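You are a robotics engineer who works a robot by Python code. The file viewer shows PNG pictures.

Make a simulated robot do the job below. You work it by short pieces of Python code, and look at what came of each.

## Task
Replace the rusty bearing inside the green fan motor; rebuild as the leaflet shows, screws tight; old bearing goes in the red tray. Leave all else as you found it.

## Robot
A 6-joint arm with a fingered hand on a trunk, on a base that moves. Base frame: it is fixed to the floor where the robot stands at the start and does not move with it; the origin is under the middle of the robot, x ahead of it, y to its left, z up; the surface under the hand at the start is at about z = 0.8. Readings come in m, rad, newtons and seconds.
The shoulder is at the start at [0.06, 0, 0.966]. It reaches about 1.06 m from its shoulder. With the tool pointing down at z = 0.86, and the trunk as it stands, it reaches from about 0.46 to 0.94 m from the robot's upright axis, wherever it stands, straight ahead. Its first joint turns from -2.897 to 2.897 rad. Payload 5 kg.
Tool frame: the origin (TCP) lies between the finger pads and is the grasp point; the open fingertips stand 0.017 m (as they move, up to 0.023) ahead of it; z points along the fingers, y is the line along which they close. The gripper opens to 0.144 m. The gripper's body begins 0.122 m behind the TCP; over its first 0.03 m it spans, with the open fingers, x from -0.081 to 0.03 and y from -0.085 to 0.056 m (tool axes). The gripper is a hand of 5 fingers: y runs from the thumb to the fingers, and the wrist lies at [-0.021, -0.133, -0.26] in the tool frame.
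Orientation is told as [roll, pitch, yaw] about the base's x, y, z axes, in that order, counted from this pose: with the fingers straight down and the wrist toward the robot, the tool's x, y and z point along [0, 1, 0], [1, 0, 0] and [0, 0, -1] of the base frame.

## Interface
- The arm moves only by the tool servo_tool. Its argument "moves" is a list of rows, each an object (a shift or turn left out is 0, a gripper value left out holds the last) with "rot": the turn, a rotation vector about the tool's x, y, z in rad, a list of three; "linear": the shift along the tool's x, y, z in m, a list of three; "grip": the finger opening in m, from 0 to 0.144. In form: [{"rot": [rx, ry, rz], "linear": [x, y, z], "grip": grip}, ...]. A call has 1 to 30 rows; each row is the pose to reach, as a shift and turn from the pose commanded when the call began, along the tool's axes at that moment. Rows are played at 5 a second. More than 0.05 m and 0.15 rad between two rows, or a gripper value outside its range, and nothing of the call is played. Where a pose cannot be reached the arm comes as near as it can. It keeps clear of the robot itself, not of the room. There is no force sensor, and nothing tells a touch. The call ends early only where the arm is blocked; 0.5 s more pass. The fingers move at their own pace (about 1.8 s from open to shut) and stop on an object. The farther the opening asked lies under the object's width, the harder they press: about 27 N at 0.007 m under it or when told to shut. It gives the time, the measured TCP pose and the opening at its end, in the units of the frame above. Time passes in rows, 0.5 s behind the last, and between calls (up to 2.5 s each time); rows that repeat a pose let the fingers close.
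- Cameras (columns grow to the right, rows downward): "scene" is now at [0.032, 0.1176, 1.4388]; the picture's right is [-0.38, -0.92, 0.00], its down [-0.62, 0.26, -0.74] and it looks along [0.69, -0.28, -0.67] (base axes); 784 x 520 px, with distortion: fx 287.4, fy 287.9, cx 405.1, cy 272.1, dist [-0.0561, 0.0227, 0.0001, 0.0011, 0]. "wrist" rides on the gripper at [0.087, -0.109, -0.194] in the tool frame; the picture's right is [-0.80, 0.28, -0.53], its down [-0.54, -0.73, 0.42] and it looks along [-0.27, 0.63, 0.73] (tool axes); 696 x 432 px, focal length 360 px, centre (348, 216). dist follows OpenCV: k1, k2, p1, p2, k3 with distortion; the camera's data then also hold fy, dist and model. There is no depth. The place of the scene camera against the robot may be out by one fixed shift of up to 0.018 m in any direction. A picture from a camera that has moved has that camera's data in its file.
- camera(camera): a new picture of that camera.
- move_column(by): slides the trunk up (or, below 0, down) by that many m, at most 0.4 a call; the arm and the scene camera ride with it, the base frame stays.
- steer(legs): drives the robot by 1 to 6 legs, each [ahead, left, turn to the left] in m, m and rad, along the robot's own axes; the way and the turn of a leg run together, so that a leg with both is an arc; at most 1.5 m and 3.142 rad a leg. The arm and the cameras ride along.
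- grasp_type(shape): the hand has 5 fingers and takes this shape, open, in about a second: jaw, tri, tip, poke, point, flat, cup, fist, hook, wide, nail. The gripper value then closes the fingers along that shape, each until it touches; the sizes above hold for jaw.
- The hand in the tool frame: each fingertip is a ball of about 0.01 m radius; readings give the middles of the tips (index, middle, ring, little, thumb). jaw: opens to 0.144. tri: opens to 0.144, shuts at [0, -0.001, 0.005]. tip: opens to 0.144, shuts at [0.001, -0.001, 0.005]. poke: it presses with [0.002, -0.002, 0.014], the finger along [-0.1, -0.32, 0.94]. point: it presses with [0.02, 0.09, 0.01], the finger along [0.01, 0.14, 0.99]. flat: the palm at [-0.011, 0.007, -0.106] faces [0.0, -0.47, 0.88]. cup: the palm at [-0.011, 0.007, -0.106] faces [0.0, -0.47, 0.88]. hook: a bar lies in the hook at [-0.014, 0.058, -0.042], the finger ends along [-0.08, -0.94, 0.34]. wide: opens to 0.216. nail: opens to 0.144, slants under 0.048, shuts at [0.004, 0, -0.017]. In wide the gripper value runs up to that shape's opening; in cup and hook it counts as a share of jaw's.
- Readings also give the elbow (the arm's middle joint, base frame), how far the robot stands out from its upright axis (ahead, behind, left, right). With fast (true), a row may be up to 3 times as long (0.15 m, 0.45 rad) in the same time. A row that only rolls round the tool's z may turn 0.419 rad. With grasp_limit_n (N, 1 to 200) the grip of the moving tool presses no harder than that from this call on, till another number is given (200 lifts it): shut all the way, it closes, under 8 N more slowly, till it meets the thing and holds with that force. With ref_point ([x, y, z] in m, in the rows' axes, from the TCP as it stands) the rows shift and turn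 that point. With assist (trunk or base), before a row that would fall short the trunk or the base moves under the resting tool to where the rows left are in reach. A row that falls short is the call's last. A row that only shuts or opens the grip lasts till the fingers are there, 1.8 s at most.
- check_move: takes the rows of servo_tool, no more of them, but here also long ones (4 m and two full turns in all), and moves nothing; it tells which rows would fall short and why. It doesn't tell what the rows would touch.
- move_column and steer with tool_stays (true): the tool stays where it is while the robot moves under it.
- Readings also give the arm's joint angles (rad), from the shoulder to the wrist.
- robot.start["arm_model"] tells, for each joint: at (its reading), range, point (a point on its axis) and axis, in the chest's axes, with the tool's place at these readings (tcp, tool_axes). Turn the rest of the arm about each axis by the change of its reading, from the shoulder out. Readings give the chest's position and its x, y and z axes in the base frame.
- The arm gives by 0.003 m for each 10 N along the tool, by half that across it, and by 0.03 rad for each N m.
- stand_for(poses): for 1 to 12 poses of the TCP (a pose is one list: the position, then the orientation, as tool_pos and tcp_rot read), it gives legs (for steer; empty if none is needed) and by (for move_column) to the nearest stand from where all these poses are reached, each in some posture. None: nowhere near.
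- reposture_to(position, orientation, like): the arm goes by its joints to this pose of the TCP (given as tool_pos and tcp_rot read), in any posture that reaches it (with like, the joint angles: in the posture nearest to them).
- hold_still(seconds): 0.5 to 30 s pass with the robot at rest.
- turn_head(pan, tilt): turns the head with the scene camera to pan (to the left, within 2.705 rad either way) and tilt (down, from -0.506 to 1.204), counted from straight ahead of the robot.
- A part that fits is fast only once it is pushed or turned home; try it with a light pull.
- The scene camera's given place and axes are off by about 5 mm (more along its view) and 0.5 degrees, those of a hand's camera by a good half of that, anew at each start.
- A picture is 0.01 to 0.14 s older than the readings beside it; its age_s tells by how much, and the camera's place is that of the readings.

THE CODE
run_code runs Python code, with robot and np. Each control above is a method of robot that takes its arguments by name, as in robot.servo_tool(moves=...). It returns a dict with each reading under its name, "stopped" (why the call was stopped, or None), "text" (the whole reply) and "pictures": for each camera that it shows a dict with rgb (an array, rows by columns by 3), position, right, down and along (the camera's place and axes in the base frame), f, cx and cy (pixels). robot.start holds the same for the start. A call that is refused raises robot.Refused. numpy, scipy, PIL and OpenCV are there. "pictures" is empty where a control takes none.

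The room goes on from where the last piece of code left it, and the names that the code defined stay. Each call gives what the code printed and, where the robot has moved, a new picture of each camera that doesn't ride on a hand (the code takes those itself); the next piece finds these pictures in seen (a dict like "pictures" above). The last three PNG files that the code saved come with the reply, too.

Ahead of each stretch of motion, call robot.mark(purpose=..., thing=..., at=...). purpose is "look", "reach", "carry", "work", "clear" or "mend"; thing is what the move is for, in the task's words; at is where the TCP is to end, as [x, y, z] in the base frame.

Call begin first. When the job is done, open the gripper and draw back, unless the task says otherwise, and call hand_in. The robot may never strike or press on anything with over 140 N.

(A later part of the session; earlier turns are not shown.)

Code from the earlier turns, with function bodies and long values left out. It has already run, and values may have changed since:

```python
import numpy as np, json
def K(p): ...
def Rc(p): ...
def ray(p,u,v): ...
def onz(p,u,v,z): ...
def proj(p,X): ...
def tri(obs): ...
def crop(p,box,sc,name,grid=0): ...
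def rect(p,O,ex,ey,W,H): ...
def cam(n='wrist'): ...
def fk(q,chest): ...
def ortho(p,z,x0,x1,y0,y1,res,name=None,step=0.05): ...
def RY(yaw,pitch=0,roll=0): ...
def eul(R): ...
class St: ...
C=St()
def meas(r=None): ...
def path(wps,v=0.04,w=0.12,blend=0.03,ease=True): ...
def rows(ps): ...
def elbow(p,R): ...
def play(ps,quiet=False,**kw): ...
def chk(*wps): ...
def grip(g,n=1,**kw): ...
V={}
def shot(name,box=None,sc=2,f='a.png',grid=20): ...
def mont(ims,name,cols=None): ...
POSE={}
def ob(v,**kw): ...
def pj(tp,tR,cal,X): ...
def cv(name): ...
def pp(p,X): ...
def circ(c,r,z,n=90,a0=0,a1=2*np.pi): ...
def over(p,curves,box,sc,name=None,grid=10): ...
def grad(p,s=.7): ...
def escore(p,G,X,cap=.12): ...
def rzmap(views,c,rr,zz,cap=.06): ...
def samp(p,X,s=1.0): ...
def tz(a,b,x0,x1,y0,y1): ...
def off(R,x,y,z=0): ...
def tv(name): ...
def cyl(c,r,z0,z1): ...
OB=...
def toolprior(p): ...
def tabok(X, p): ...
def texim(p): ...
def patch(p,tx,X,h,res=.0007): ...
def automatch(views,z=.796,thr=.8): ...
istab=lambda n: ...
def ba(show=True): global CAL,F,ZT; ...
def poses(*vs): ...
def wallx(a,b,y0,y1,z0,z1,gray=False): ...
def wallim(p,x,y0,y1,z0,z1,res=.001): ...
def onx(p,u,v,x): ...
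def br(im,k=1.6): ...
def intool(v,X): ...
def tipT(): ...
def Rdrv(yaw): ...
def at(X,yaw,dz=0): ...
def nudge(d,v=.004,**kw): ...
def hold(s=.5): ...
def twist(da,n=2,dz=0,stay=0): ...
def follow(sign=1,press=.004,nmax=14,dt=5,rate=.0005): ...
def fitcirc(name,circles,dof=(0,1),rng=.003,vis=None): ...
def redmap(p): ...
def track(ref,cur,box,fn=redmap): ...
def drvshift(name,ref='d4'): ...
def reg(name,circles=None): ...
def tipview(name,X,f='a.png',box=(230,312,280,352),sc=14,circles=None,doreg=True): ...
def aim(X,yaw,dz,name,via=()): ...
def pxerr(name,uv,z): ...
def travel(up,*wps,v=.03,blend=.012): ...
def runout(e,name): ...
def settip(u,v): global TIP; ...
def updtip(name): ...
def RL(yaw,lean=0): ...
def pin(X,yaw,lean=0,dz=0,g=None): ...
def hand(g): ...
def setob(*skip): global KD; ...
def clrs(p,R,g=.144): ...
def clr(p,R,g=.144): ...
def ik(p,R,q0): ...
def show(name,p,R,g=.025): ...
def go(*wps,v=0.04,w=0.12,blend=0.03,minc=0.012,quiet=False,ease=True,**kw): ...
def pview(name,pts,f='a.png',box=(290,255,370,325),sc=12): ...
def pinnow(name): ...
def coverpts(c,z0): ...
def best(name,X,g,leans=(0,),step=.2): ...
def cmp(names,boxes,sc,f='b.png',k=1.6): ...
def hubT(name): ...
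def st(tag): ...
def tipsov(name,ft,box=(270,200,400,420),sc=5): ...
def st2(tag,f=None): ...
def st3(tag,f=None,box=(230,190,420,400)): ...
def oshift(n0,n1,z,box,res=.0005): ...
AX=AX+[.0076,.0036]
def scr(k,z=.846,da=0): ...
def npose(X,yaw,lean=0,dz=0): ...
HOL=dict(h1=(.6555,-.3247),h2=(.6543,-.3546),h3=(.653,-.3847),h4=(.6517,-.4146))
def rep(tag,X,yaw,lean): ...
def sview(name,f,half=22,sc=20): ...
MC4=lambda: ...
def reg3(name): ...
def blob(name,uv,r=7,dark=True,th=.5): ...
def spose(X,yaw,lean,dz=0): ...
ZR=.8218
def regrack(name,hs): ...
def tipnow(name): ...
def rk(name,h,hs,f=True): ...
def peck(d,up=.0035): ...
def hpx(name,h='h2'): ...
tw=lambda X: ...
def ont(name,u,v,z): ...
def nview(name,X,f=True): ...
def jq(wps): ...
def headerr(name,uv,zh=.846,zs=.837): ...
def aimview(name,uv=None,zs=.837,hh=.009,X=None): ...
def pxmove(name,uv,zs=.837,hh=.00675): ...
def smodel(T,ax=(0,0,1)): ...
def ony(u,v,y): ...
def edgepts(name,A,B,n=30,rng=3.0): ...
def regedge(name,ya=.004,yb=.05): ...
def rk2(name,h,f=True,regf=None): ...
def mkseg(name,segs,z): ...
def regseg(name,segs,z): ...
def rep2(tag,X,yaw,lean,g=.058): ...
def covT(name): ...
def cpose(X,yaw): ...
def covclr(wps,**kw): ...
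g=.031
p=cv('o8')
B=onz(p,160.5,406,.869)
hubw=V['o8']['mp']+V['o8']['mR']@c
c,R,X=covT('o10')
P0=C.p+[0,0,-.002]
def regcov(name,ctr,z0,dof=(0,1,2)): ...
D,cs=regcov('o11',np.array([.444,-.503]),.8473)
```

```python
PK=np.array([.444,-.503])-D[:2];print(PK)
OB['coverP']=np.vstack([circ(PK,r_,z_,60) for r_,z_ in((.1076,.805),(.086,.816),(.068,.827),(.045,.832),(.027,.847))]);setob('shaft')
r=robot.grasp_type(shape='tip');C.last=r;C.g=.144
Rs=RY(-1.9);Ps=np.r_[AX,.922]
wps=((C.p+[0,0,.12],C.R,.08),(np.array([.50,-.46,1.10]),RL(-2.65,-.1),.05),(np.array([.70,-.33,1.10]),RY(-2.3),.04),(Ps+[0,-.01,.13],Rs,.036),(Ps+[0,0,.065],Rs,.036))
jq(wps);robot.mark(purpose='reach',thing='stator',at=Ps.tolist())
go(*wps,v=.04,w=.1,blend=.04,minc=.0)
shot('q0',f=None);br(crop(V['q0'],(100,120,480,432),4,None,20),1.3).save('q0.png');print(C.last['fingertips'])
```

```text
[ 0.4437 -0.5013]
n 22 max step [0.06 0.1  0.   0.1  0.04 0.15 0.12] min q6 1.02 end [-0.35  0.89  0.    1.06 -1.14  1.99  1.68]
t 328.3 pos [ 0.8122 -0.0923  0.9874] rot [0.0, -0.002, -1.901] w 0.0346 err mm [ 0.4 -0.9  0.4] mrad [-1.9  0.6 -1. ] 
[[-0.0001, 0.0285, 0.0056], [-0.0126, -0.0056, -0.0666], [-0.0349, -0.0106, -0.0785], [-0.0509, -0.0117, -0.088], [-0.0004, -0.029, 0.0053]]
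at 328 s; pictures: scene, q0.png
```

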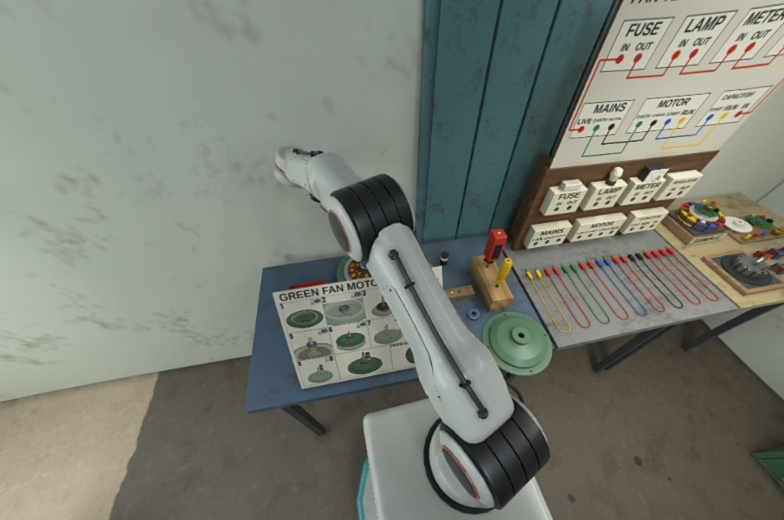

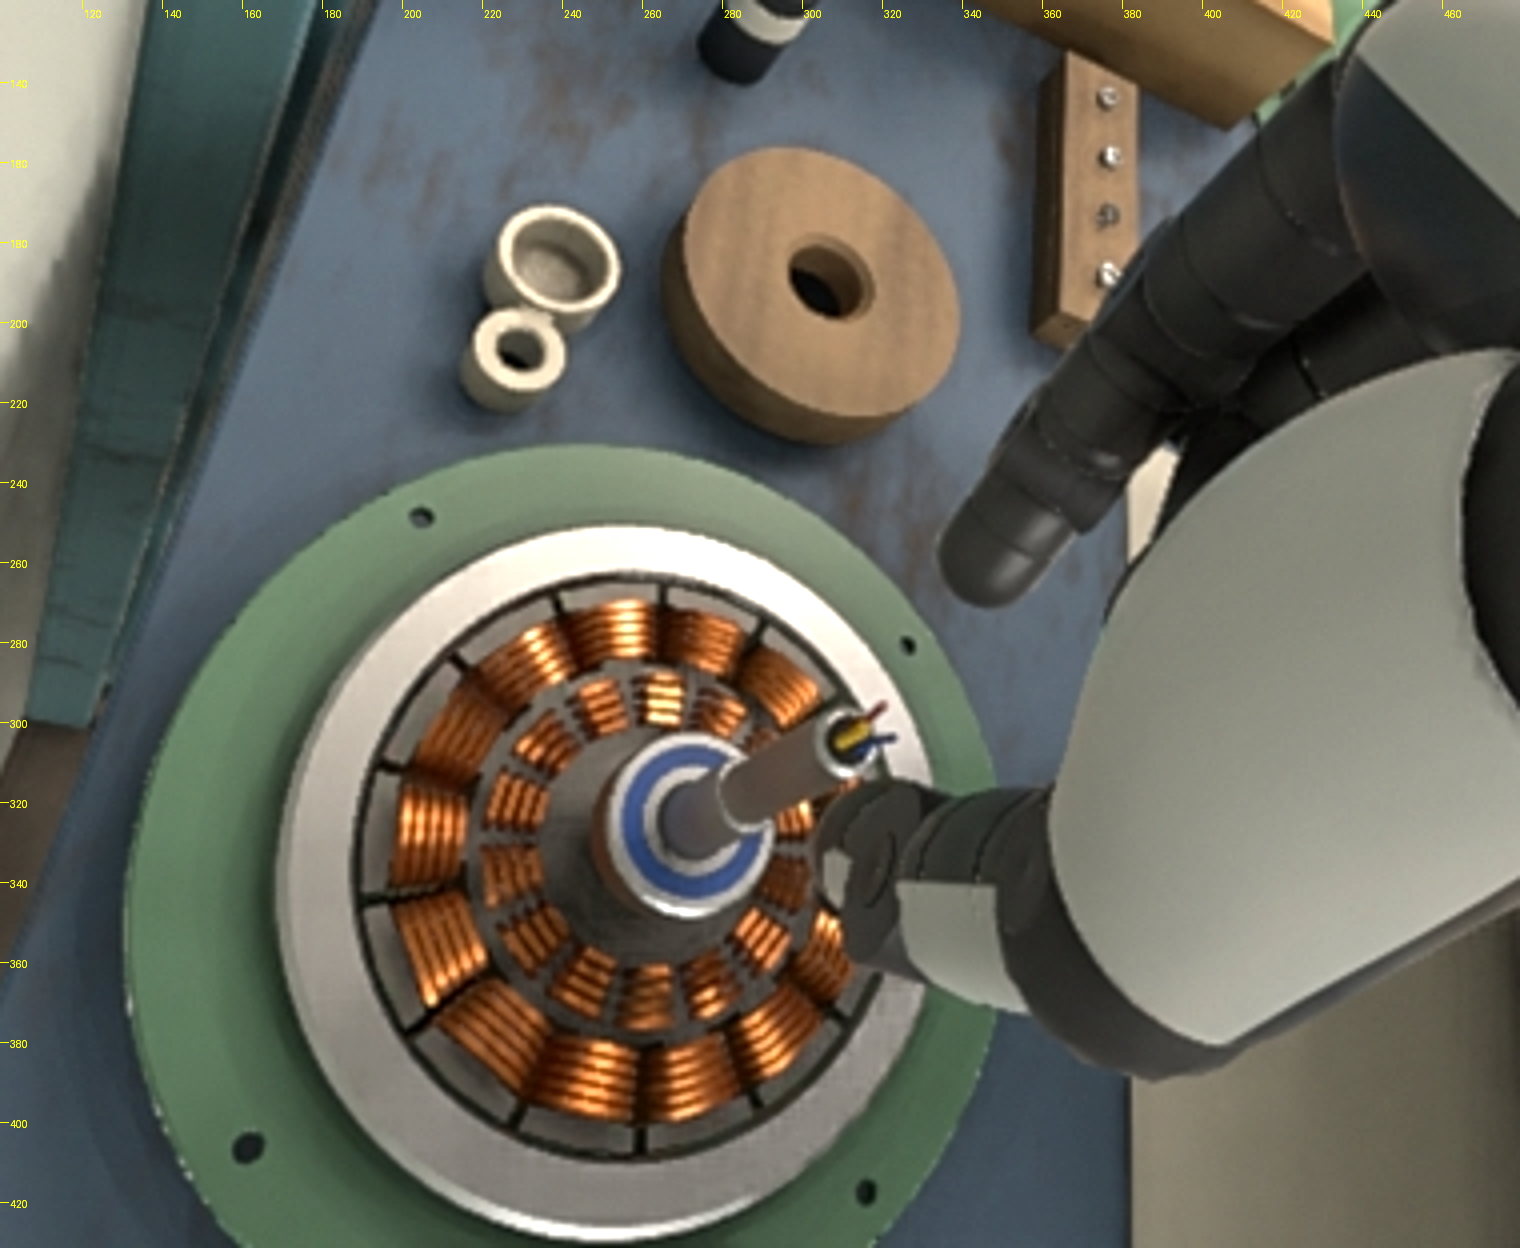

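```python
from scipy.optimize import least_squares
def conc(name,pts,c=None):
    """radius and height of a circle about the motor axis through picked pixels"""
    p=cv(name);c=AX if c is None else c
    f=lambda x:[np.linalg.norm(onz(p,u,v,x[1])[:2]-c)-x[0] for u,v in pts]
    o=least_squares(f,[.05,.84]);return o.x.round(4),(np.std(o.fun)*1000).round(2)
q=lambda x,y:(100+x/4-.5,120+y/4-.5)
hp=[blob('q0',q(*a),5)[0] for a in((421,517),(908,645),(248,1147),(866,1192))];print(hp)
p=cv('q0')
for z in(.829,.832,.835):
    Hs=np.array([onz(p,*h,z) for h in hp]);c_=Hs.mean(0);print(z,c_.round(4),np.linalg.norm(Hs-c_,axis=1).round(4),np.arctan2(*(Hs-c_).T[[1,0]]).round(3))
BZ=.832;BC=[(AX,.1076,BZ)]
print(fitcirc('q0',BC))
for tag,pts in(('flange',[(575,444),(125,930),(300,546),(800,510),(995,790),(190,1180)]),('rotor out',[(620,524),(288,870),(600,1228),(930,780),(400,610),(380,1120),(820,600)]),('rotor in',[(630,570),(352,860),(630,1163),(450,640),(430,1070),(830,1060),(790,630)]),('bearing',[(690,732),(607,820),(690,917),(775,825),(630,760),(750,890)]),('shaft top',[(845,708),(815,742),(845,778),(876,744)]),('step',[(720,795),(745,828),(735,765)])):
    print(tag,conc('q0',[q(*a) for a in pts]))
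```

```text
[array([205.1989, 248.5696]), array([326.6658, 280.8331]), array([161.6107, 406.5424]), array([316.2012, 417.6301])]
0.829 [ 0.8082 -0.0945  0.829 ] [0.0987 0.0987 0.0988 0.0986] [-0.822 -2.392  0.751  2.32 ]
0.832 [ 0.8092 -0.0938  0.832 ] [0.0979 0.0979 0.0979 0.0978] [-0.822 -2.392  0.751  2.32 ]
0.835 [ 0.8103 -0.0932  0.835 ] [0.097  0.0971 0.0971 0.0969] [-0.822 -2.392  0.751  2.32 ]
[0.0024 0.0014 0.    ]
flange (array([0.1057, 0.8375]), 0.55)
rotor out (array([0.078 , 0.8501]), 0.94)
rotor in (array([0.0657, 0.8499]), 0.87)
bearing (array([0.0197, 0.8726]), 0.43)
shaft top (array([0.0064, 0.9458]), 0.3)
step (array([0.0069, 0.9032]), 0.01)
at 328 s; pictures: none, as the robot has not moved
```

```python
RG=np.array([.767,-.2835]);ZG=.8194
ST=[(RG,.05,ZG),(RG,.015,ZG),(np.array([.8577,-.2283]),.0125,.8165),(np.array([.8518,-.261]),.018,.8174)]
for n in('q0',):
    POSE.pop(n,None);D=fitcirc(n,ST[:1]);print(D, fitcirc(n,ST))
    tp,tR=toolprior(V[n])[:2];POSE[n]=(tp+D,tR)
p=cv('q0');print(conc('q0',[q(*a) for a in((831,244),(789,268),(835,320),(876,290),(860,258),(803,303))],RG))
for z in(.832,.834):
    Hs=np.array([onz(p,*h,z) for h in hp]);c_=Hs.mean(0);print(z,c_.round(4),np.linalg.norm(Hs-c_,axis=1).round(4))
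AXn=np.array([onz(p,*h,.833) for h in hp]).mean(0)[:2]
for tag,pts in(('flange',[(575,444),(125,930),(300,546),(800,510),(995,790),(190,1180)]),('rotor out',[(620,524),(288,870),(600,1228),(930,780),(400,610),(380,1120),(820,600)]),('rotor in',[(630,570),(352,860),(630,1163),(450,640),(430,1070),(830,1060),(790,630)]),('bearing',[(690,732),(607,820),(690,917),(775,825),(630,760),(750,890)]),('shaft top',[(845,708),(815,742),(845,778),(876,744)])):
    print(tag,conc('q0',[q(*a) for a in pts],AXn))
br(over(p,[circ(c_,r_,z_,60) for c_,r_,z_ in ST],(200,140,350,240),8,None,20),1.3).save('q0r.png')
```

```text
[0.0004 0.0029 0.    ] [-0.0003  0.001   0.    ]
(array([0.3167, 1.1819]), 0.0)
0.832 [ 0.8096 -0.091   0.832 ] [0.0979 0.0979 0.0979 0.0978]
0.834 [ 0.8103 -0.0905  0.834 ] [0.0973 0.0973 0.0974 0.0972]
flange (array([0.1078, 0.8297]), 0.37)
rotor out (array([0.0796, 0.8424]), 0.62)
rotor in (array([0.0671, 0.8422]), 0.54)
bearing (array([0.0202, 0.8661]), 0.16)
shaft top (array([0.0065, 0.9405]), 0.16)
at 328 s; pictures: q0r.png
```

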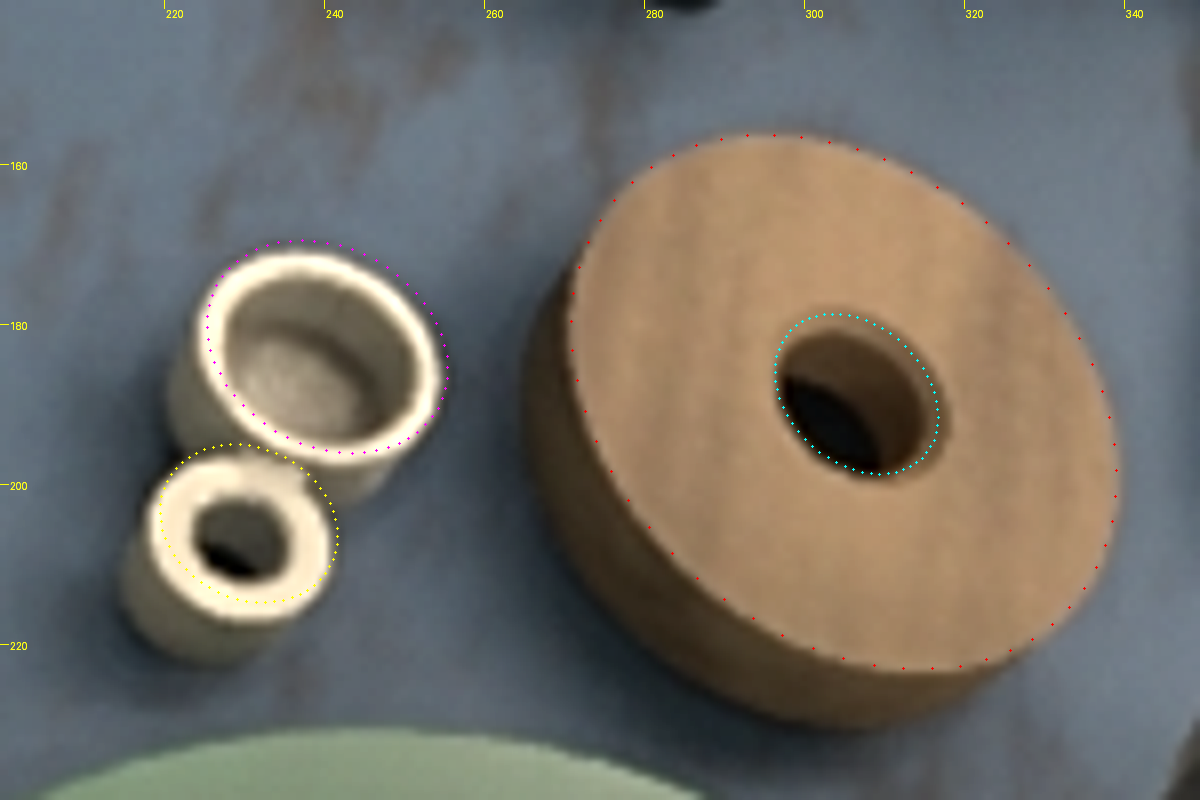

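```python
AX=np.array([.8105,-.0915]);BZ=.832
OC=lambda:[(AX,.1076,BZ),(AX,.0795,.8445),(AX,.0668,.8445)]
def rego(name,extra=(),dof=(0,1)):
    POSE.pop(name,None);D=fitcirc(name,OC()+list(extra),dof=dof);tp,tR=toolprior(V[name])[:2];POSE[name]=(tp+D,tR);return D
print(rego('q0',[(AX,.02,.868)]),intool('q0',np.r_[AX,.917])*1000)
e=np.r_[AX,.922]-cv('q0')['tp'];P0=C.p.copy()
go((P0+e*[1,1,.4],C.R,.032),(P0+e,C.R,.03),v=.015,blend=.01,minc=0)
shot('q1',f=None);print(rego('q1',[(AX,.02,.868)]),intool('q1',np.r_[AX,.917])*1000,C.last['fingertips'])
br(over(cv('q1'),[circ(*c_,90) for c_ in OC()]+[circ(AX,.02,.868,40),circ(AX,.0064,.9429,20),circ(AX,.0075,.8995,20)],(170,190,420,432),5,None,20),1.2).save('q1.png')
```

```text
[0.0003 0.0006 0.    ] [-1.982   0.3251 69.6279]
t 330.5 pos [ 0.8093 -0.0917  0.9219] rot [0.0, -0.005, -1.9] w 0.0296 err mm [-0.5 -0.5 -0.5] mrad [-4.7  1.6  0. ] 
[0.0012 0.0014 0.    ] [ 0.2992 -0.4298  5.0794] [[0.0017, 0.0254, 0.0059], [-0.0123, -0.0049, -0.0678], [-0.0347, -0.0094, -0.0799], [-0.0509, -0.0117, -0.088], [-0.0003, -0.0259, 0.0036]]
at 331 s; pictures: scene, q1.png
```

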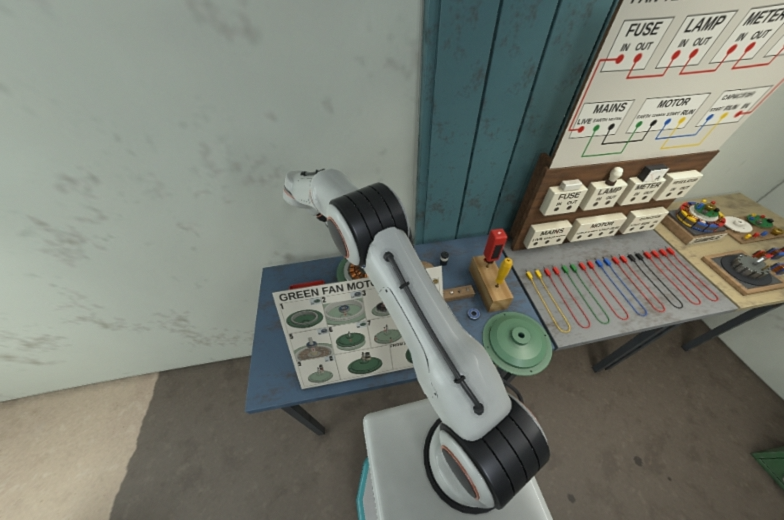

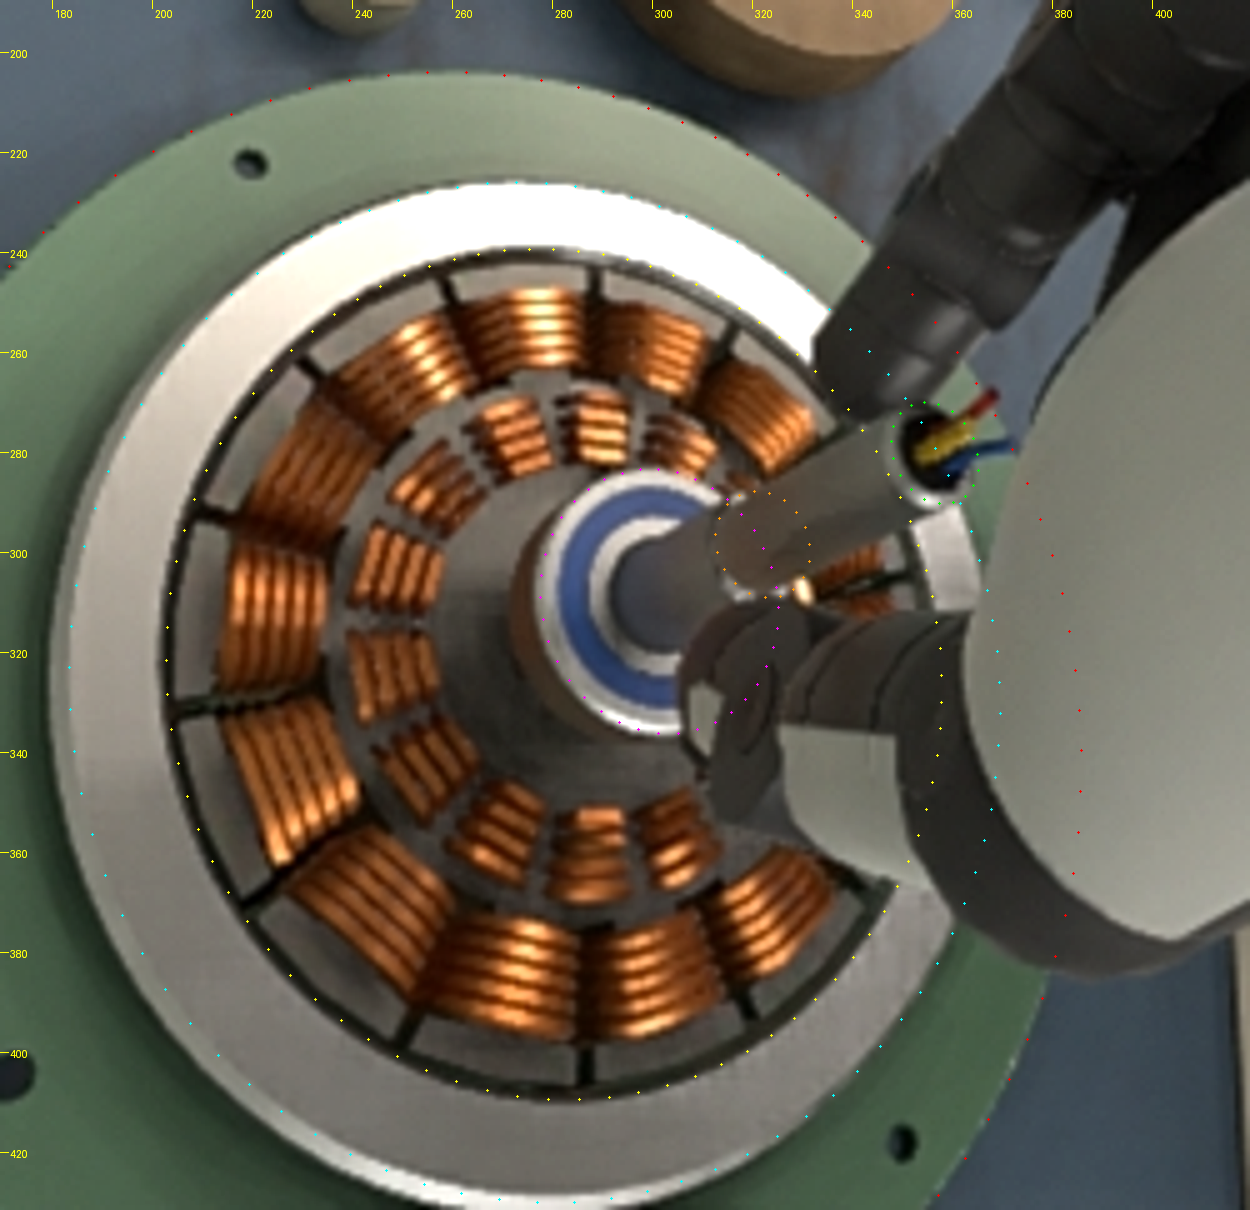

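```python
r=grip(0,grasp_limit_n=20);print(r['fingertips'])
shot('q2',f=None)
robot.mark(purpose='carry',thing='stator',at=(C.p+[0,0,.09]).tolist())
P0=C.p.copy();PsUp=P0.copy()
r=play([(P0+[0,0,z],C.R,0) for z in(.003,.006,.009)]);print(r['fingertips'])
shot('q3',f=None)
def oview(n):
    D=fitcirc(n,OC(),dof=(0,1,2));print(n,'base D',(D*1000).round(1));p=cv(n)
    return br(over(p,[circ(c_-D[:2],r_,z_-D[2],90) for c_,r_,z_ in OC()],(190,210,400,432),3.5,None,20),1.2)
mont([oview('q2'),oview('q3')],'q23.png')
```

```text
t 332.2 pos [ 0.8097 -0.0924  0.9215] rot [-0.001, -0.003, -1.9] w 0.0103 err mm [-0.1 -1.2 -0.9] mrad [-2.5  1.9 -0. ] 
[[0.0022, 0.0124, 0.005], [-0.0119, -0.0047, -0.0764], [-0.0351, -0.0098, -0.0859], [-0.0509, -0.0097, -0.0947], [0.0004, -0.0138, 0.0056]]
t 333.9 pos [ 0.8104 -0.0916  0.9317] rot [-0.001, -0.003, -1.9] w 0.01 err mm [ 0.6 -0.4  0.3] mrad [-2.5  1.9 -0. ] 
[[0.0017, 0.0145, 0.0057], [-0.0118, -0.0036, -0.0834], [-0.0361, -0.0063, -0.0934], [-0.0536, -0.0082, -0.0994], [0.0004, -0.0138, 0.0056]]
q2 base D [ 0.2  0.  -1. ]
q3 base D [ 0.1  1.6 -0. ]
at 334 s; pictures: scene, q23.png
```

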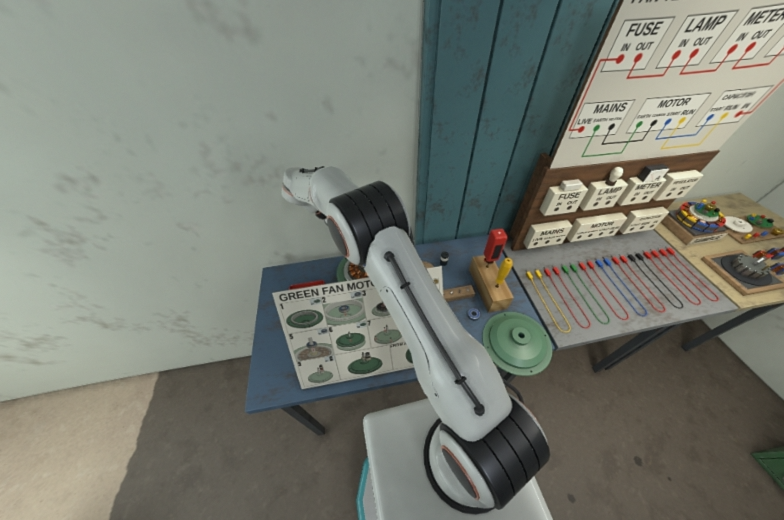

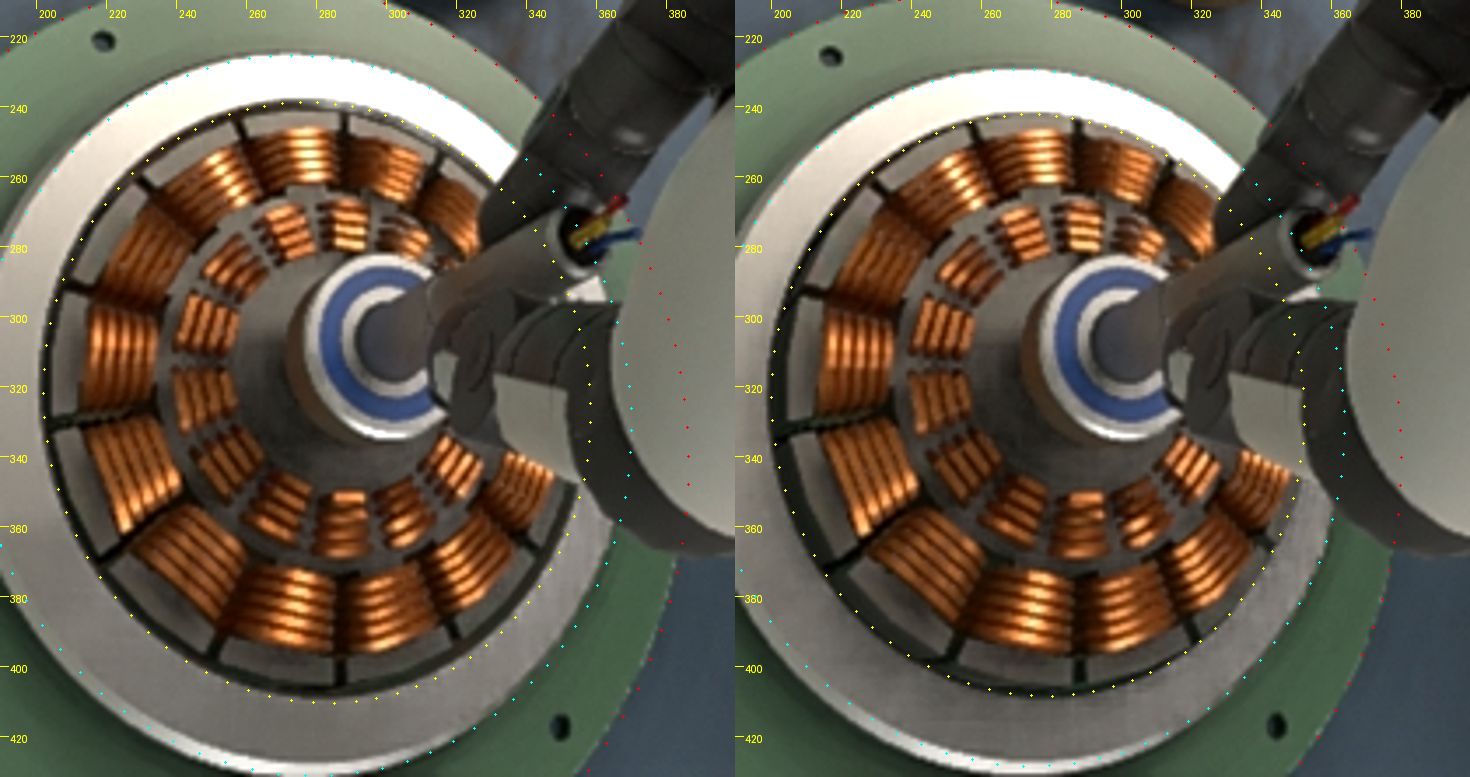

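```python
P0=C.p.copy()
play([(P0+[0,0,z],C.R,0) for z in(.004,.011,.02,.032,.046,.06,.07)])
shot('q4',f=None);oview('q4').save('q4.png');print(C.last['fingertips'])
```

```text
t 336.4 pos [ 0.809  -0.0919  1.0018] rot [-0.001, -0.003, -1.9] w 0.01 err mm [-0.8 -0.7  0.4] mrad [-2.5  1.9 -0. ] 
q4 base D [0.5 0.3 0.2]
[[0.0017, 0.0145, 0.0057], [-0.0118, -0.0036, -0.0834], [-0.0361, -0.0063, -0.0934], [-0.0536, -0.0082, -0.0994], [0.0004, -0.0138, 0.0056]]
at 336 s; pictures: scene, q4.png
```

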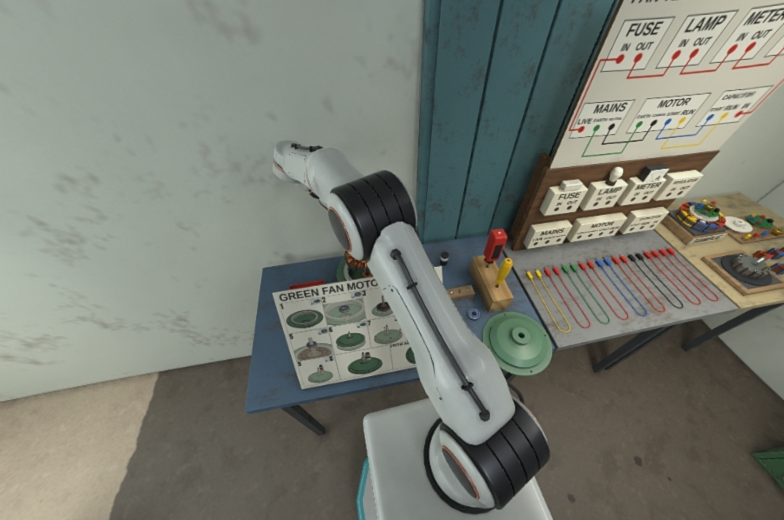

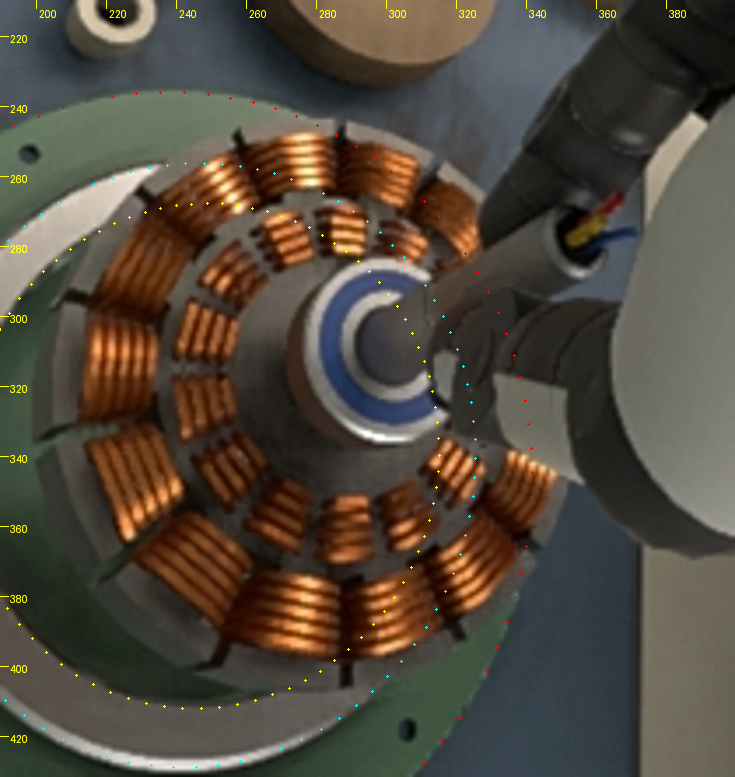

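```python
SH_=np.array([.0006,0,0]);Rg=RY(-1.95)
Pg=np.r_[RG,.955]-Rg@SH_
robot.mark(purpose='carry',thing='stator',at=(Pg-[0,0,.04]).tolist())
go((np.array([.80,-.14,1.005]),RY(-1.91),0),(Pg+[0,0,.045],Rg,0),(Pg,Rg,0),v=.022,w=.05,blend=.03,minc=.01)
shot('q5',f=None);p=cv('q5')
br(over(p,[circ(c_,r_,z_,60) for c_,r_,z_ in ST]+[np.r_[HOL[h],ZR+.004] for h in HOL]+[circ((.8031,-.3803),.014,.8503,30)],(0,0,696,432),2,None,50),1.3).save('q5.png')
S=robot.camera(camera='scene')['pictures']['scene'];br(crop(S,(325,230,425,290),12,None,10),1.3).save('q5s.png')
```

```text
t 339.5 pos [ 0.7652 -0.2845  0.955 ] rot [0.001, 0.0, -1.953] w 0.0097 err mm [-1.2 -1.2  0. ] mrad [-0.4 -0.9 -3. ]
at 339 s; pictures: scene, q5.png, q5s.png
```

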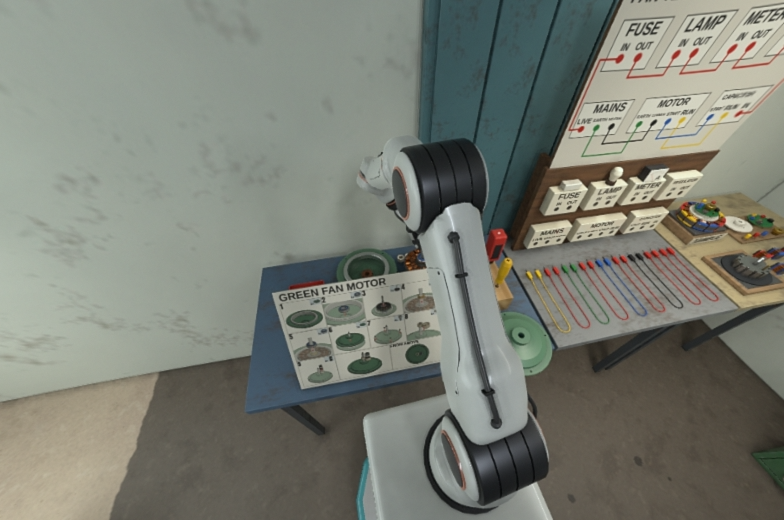

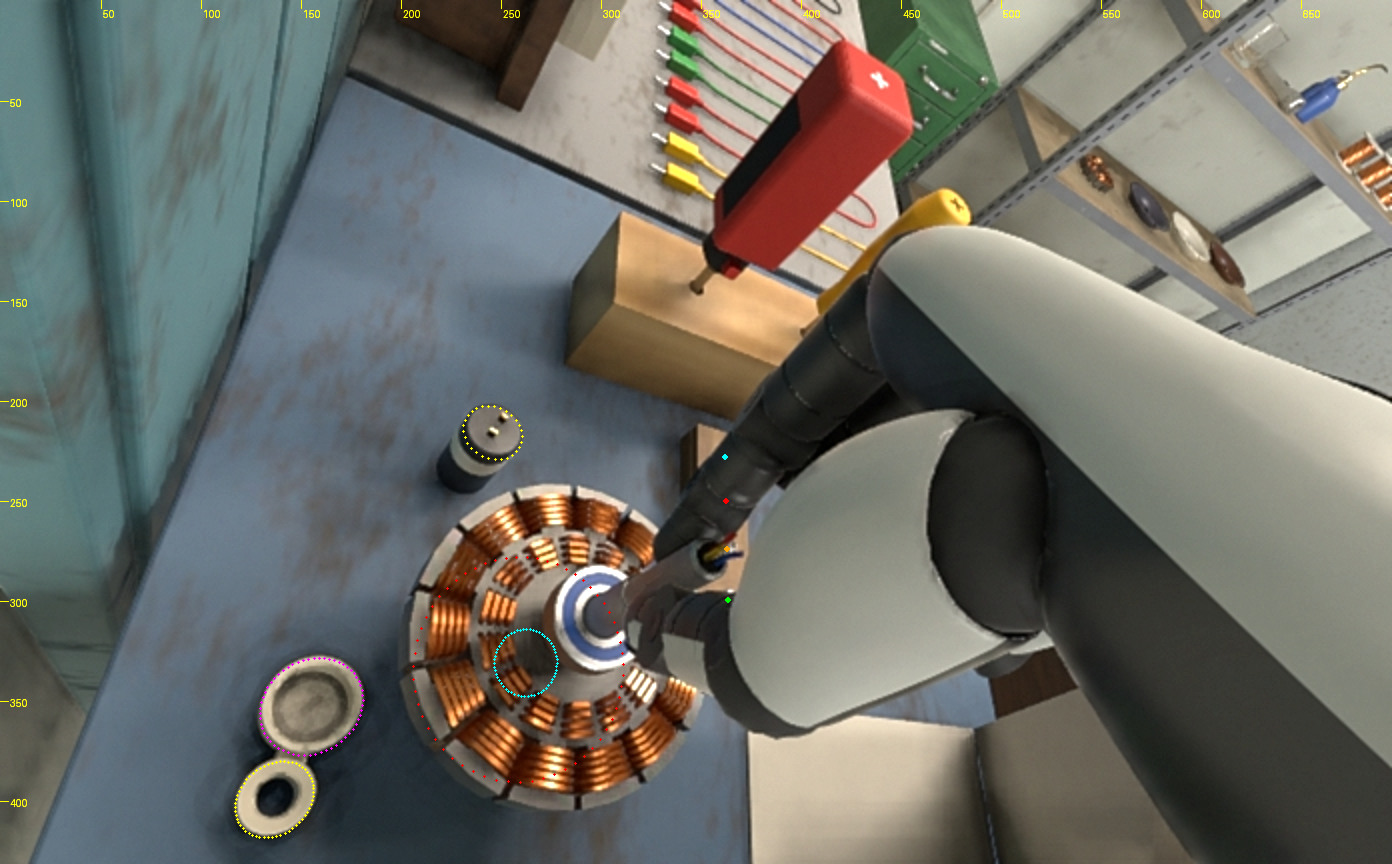

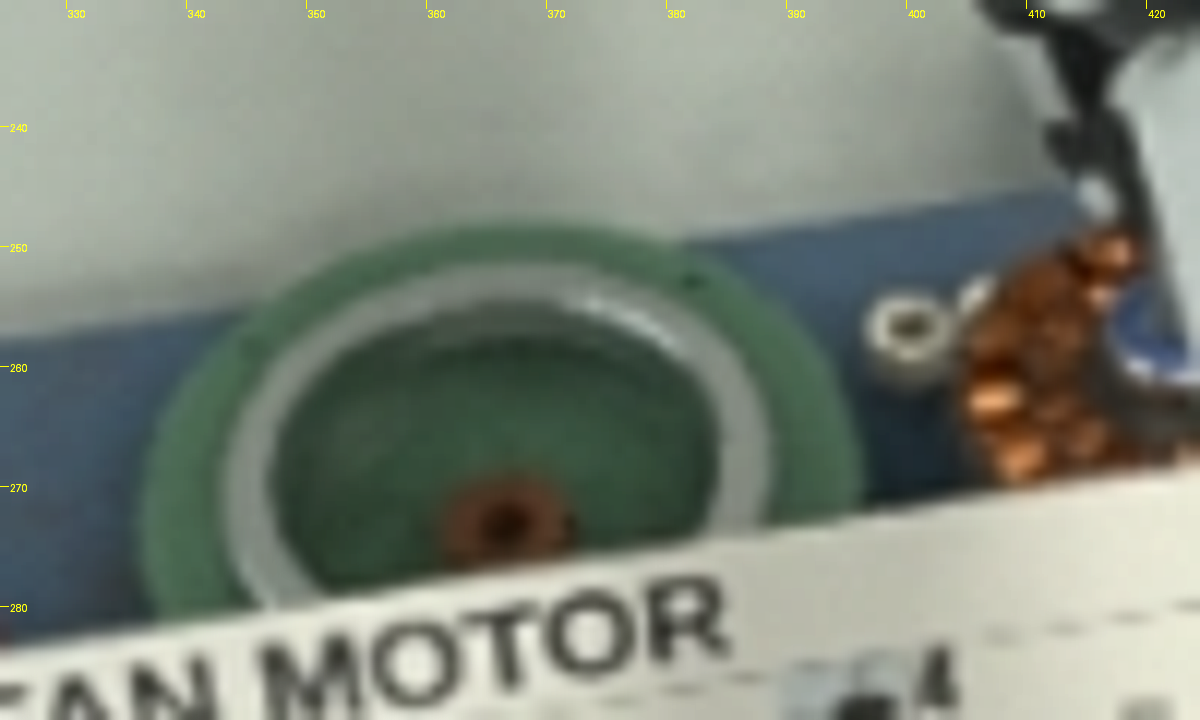

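```python
P0=C.p+[.001,.001,0]
play([(P0+[0,0,z],C.R,0) for z in(-.005,-.013,-.021,-.028,-.032)])
for k in range(6):
    mp,_=meas()
    if mp[2]-C.p[2]>.0026: break
    play([(C.p+[0,0,-.003],C.R,0)])
shot('q6',f=None);br(crop(V['q6'],(100,180,420,432),4,None,20),1.3).save('q6.png');print(C.last['fingertips'])
```

```text
t 340.8 pos [ 0.7672 -0.2833  0.924 ] rot [0.003, 0.0, -1.953] w 0.0097 err mm [-0.2 -1.   1. ] mrad [-1.1 -2.8 -3. ] 
t 341.2 pos [ 0.7673 -0.2833  0.9235] rot [0.003, 0.001, -1.953] w 0.0096 err mm [-0.1 -1.   3.5] mrad [-0.2 -3.2 -3. ] 
[[0.0023, 0.0129, 0.0045], [-0.0118, -0.0036, -0.0834], [-0.0361, -0.0063, -0.0934], [-0.0536, -0.0082, -0.0994], [0.0004, -0.0138, 0.0056]]
at 341 s; pictures: scene, q6.png
```

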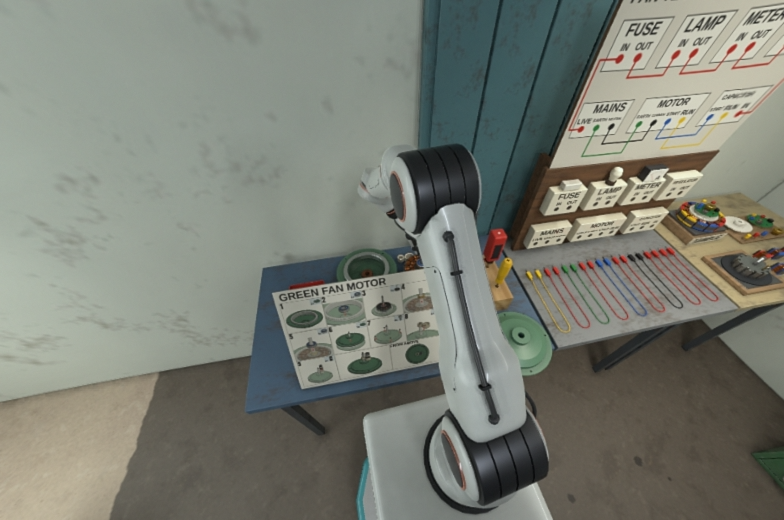

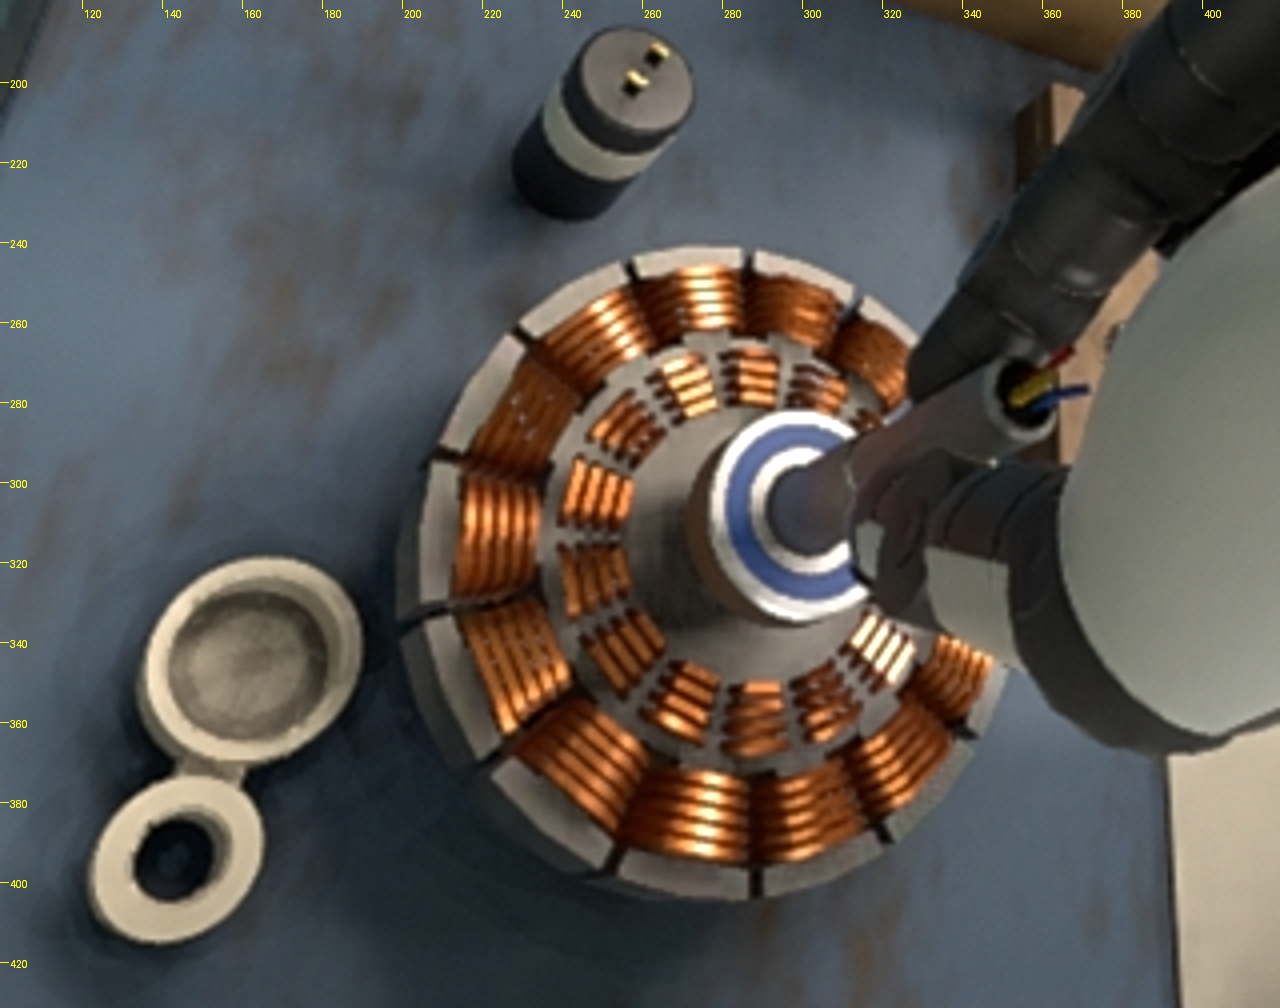

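```python
PgP,RgP=C.p+[0,0,.002],C.R.copy()
robot.mark(purpose='clear',thing='stator',at=(C.p+[0,0,.08]).tolist())
play([(PgP,C.R,0),(PgP,C.R,.03)])
shot('q7',f=None)
play([(PgP+[0,0,z],C.R,.036) for z in(.008,.025,.05,.07)])
shot('q8',f=None)
mont([br(crop(V[n],(160,220,400,432),3,None,20),1.3) for n in('q7','q8')],'q78.png')
OB['stator']=np.vstack([circ(RG,.066,.846,48),circ(RG,.04,.85,30),circ(RG,.02,.87,20)]+[circ(RG,.0075,z_,8) for z_ in np.linspace(.87,.96,10)])
OB['rotor']=np.vstack([circ(AX,.0668,.8445,90),circ(AX,.0795,.8445,90),circ(AX,.1076,.832,90),circ(AX,.0668,.83,90)])
setob('shaft')
q0=np.array(C.last['joint angles'])
for yaw in(-1.0,-1.3,-1.6,-1.9,-2.2):
    R=RY(yaw);p=np.r_[AX,.815];print(yaw,{k:round(v,3) for k,v in clrs(p,R,.05).items() if v<.06},ik(p,R,q0).round(2))
```

```text
t 342.9 pos [ 0.766  -0.2828  0.9231] rot [0.003, 0.001, -1.953] w 0.0317 err mm [-1.4 -0.5  1.1] mrad [-0.2 -3.2 -3. ] 
t 344.2 pos [ 0.7684 -0.2841  0.9936] rot [0.003, 0.001, -1.953] w 0.0371 err mm [ 1.  -1.8  1.6] mrad [-0.2 -3.2 -3. ] 
-1.0 {'leaf': 0.046, 'rotor': 0.005} [-0.37  0.86  0.    1.62 -1.22  0.92  1.88]
-1.3 {'rotor': 0.005} [-0.38  0.94  0.    1.45 -1.11  1.18  1.89]
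-1.6 {'wall': 0.05, 'rotor': 0.005} [-0.38  1.04  0.    1.26 -1.04  1.43  1.91]
-1.9 {'wall': 0.019, 'rotor': 0.005} [-0.35  1.14  0.    1.05 -1.01  1.7   1.93]
-2.2 {'wall': -0.001, 'rotor': 0.005} [-0.32  1.26  0.    0.82 -1.    1.96  1.97]
at 344 s; pictures: scene, q78.png
```

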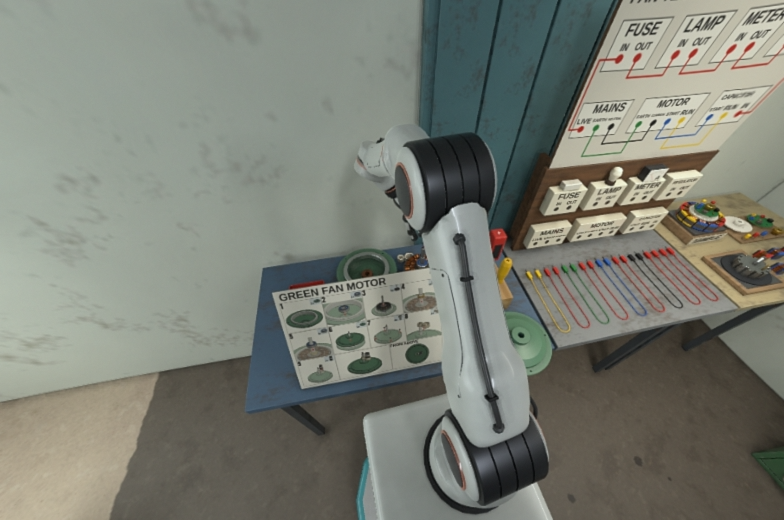

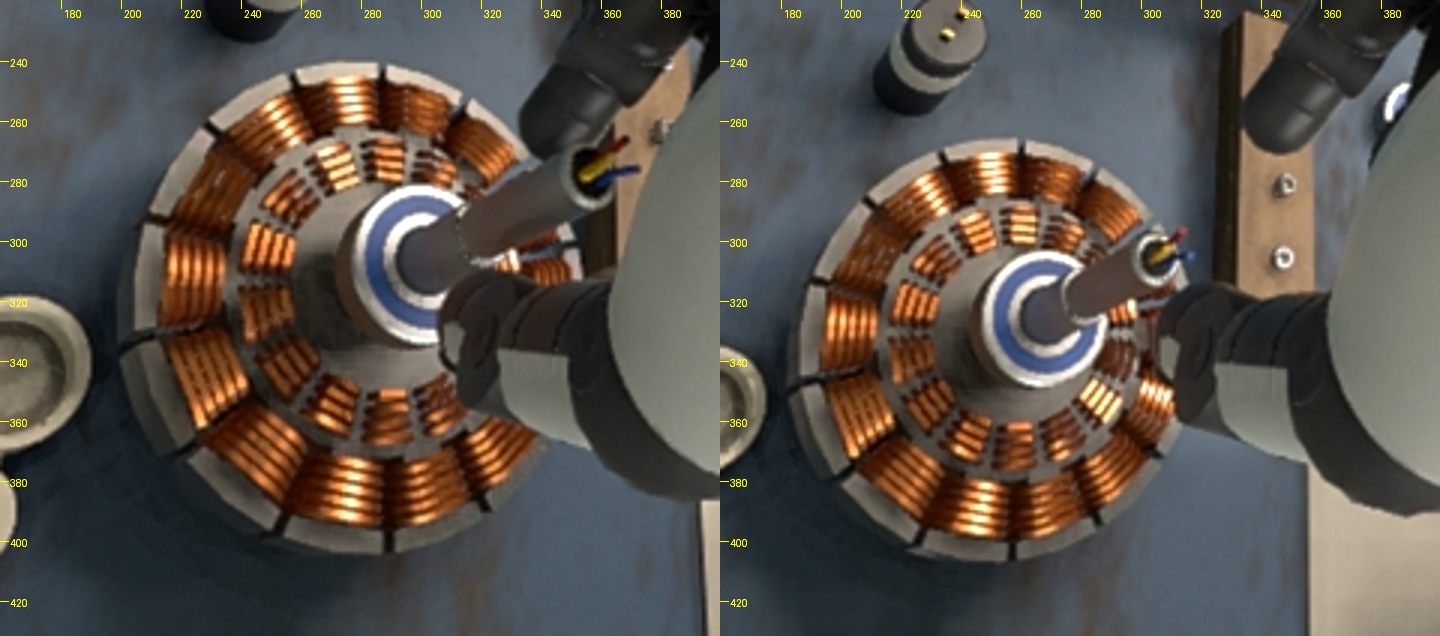

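```python
Rb=RY(-1.45)
robot.mark(purpose='reach',thing='rusty bearing',at=[AX[0],AX[1],.825])
go((np.array([.79,-.19,1.0]),RY(-1.7),.045),(np.r_[AX,.96],Rb,.05),(np.r_[AX,.89],Rb,.05),v=.03,w=.08,blend=.03,minc=.005)
shot('u0',f=None);print(rego('u0'));br(crop(V['u0'],(170,200,420,432),5,None,20),1.7).save('u0.png');print(C.last['fingertips'])
```

```text
t 346.8 pos [ 0.8109 -0.0925  0.8899] rot [0.0, -0.004, -1.455] w 0.0497 err mm [ 0.4 -1.  -0.1] mrad [-4.  -0.5 -5. ] 
[-0.0008  0.0016  0.    ]
[[0.0001, 0.0348, 0.0061], [-0.0117, -0.0049, -0.0679], [-0.036, -0.0099, -0.0792], [-0.0523, -0.0115, -0.0886], [-0.0006, -0.0354, 0.0042]]
at 347 s; pictures: scene, u0.png
```

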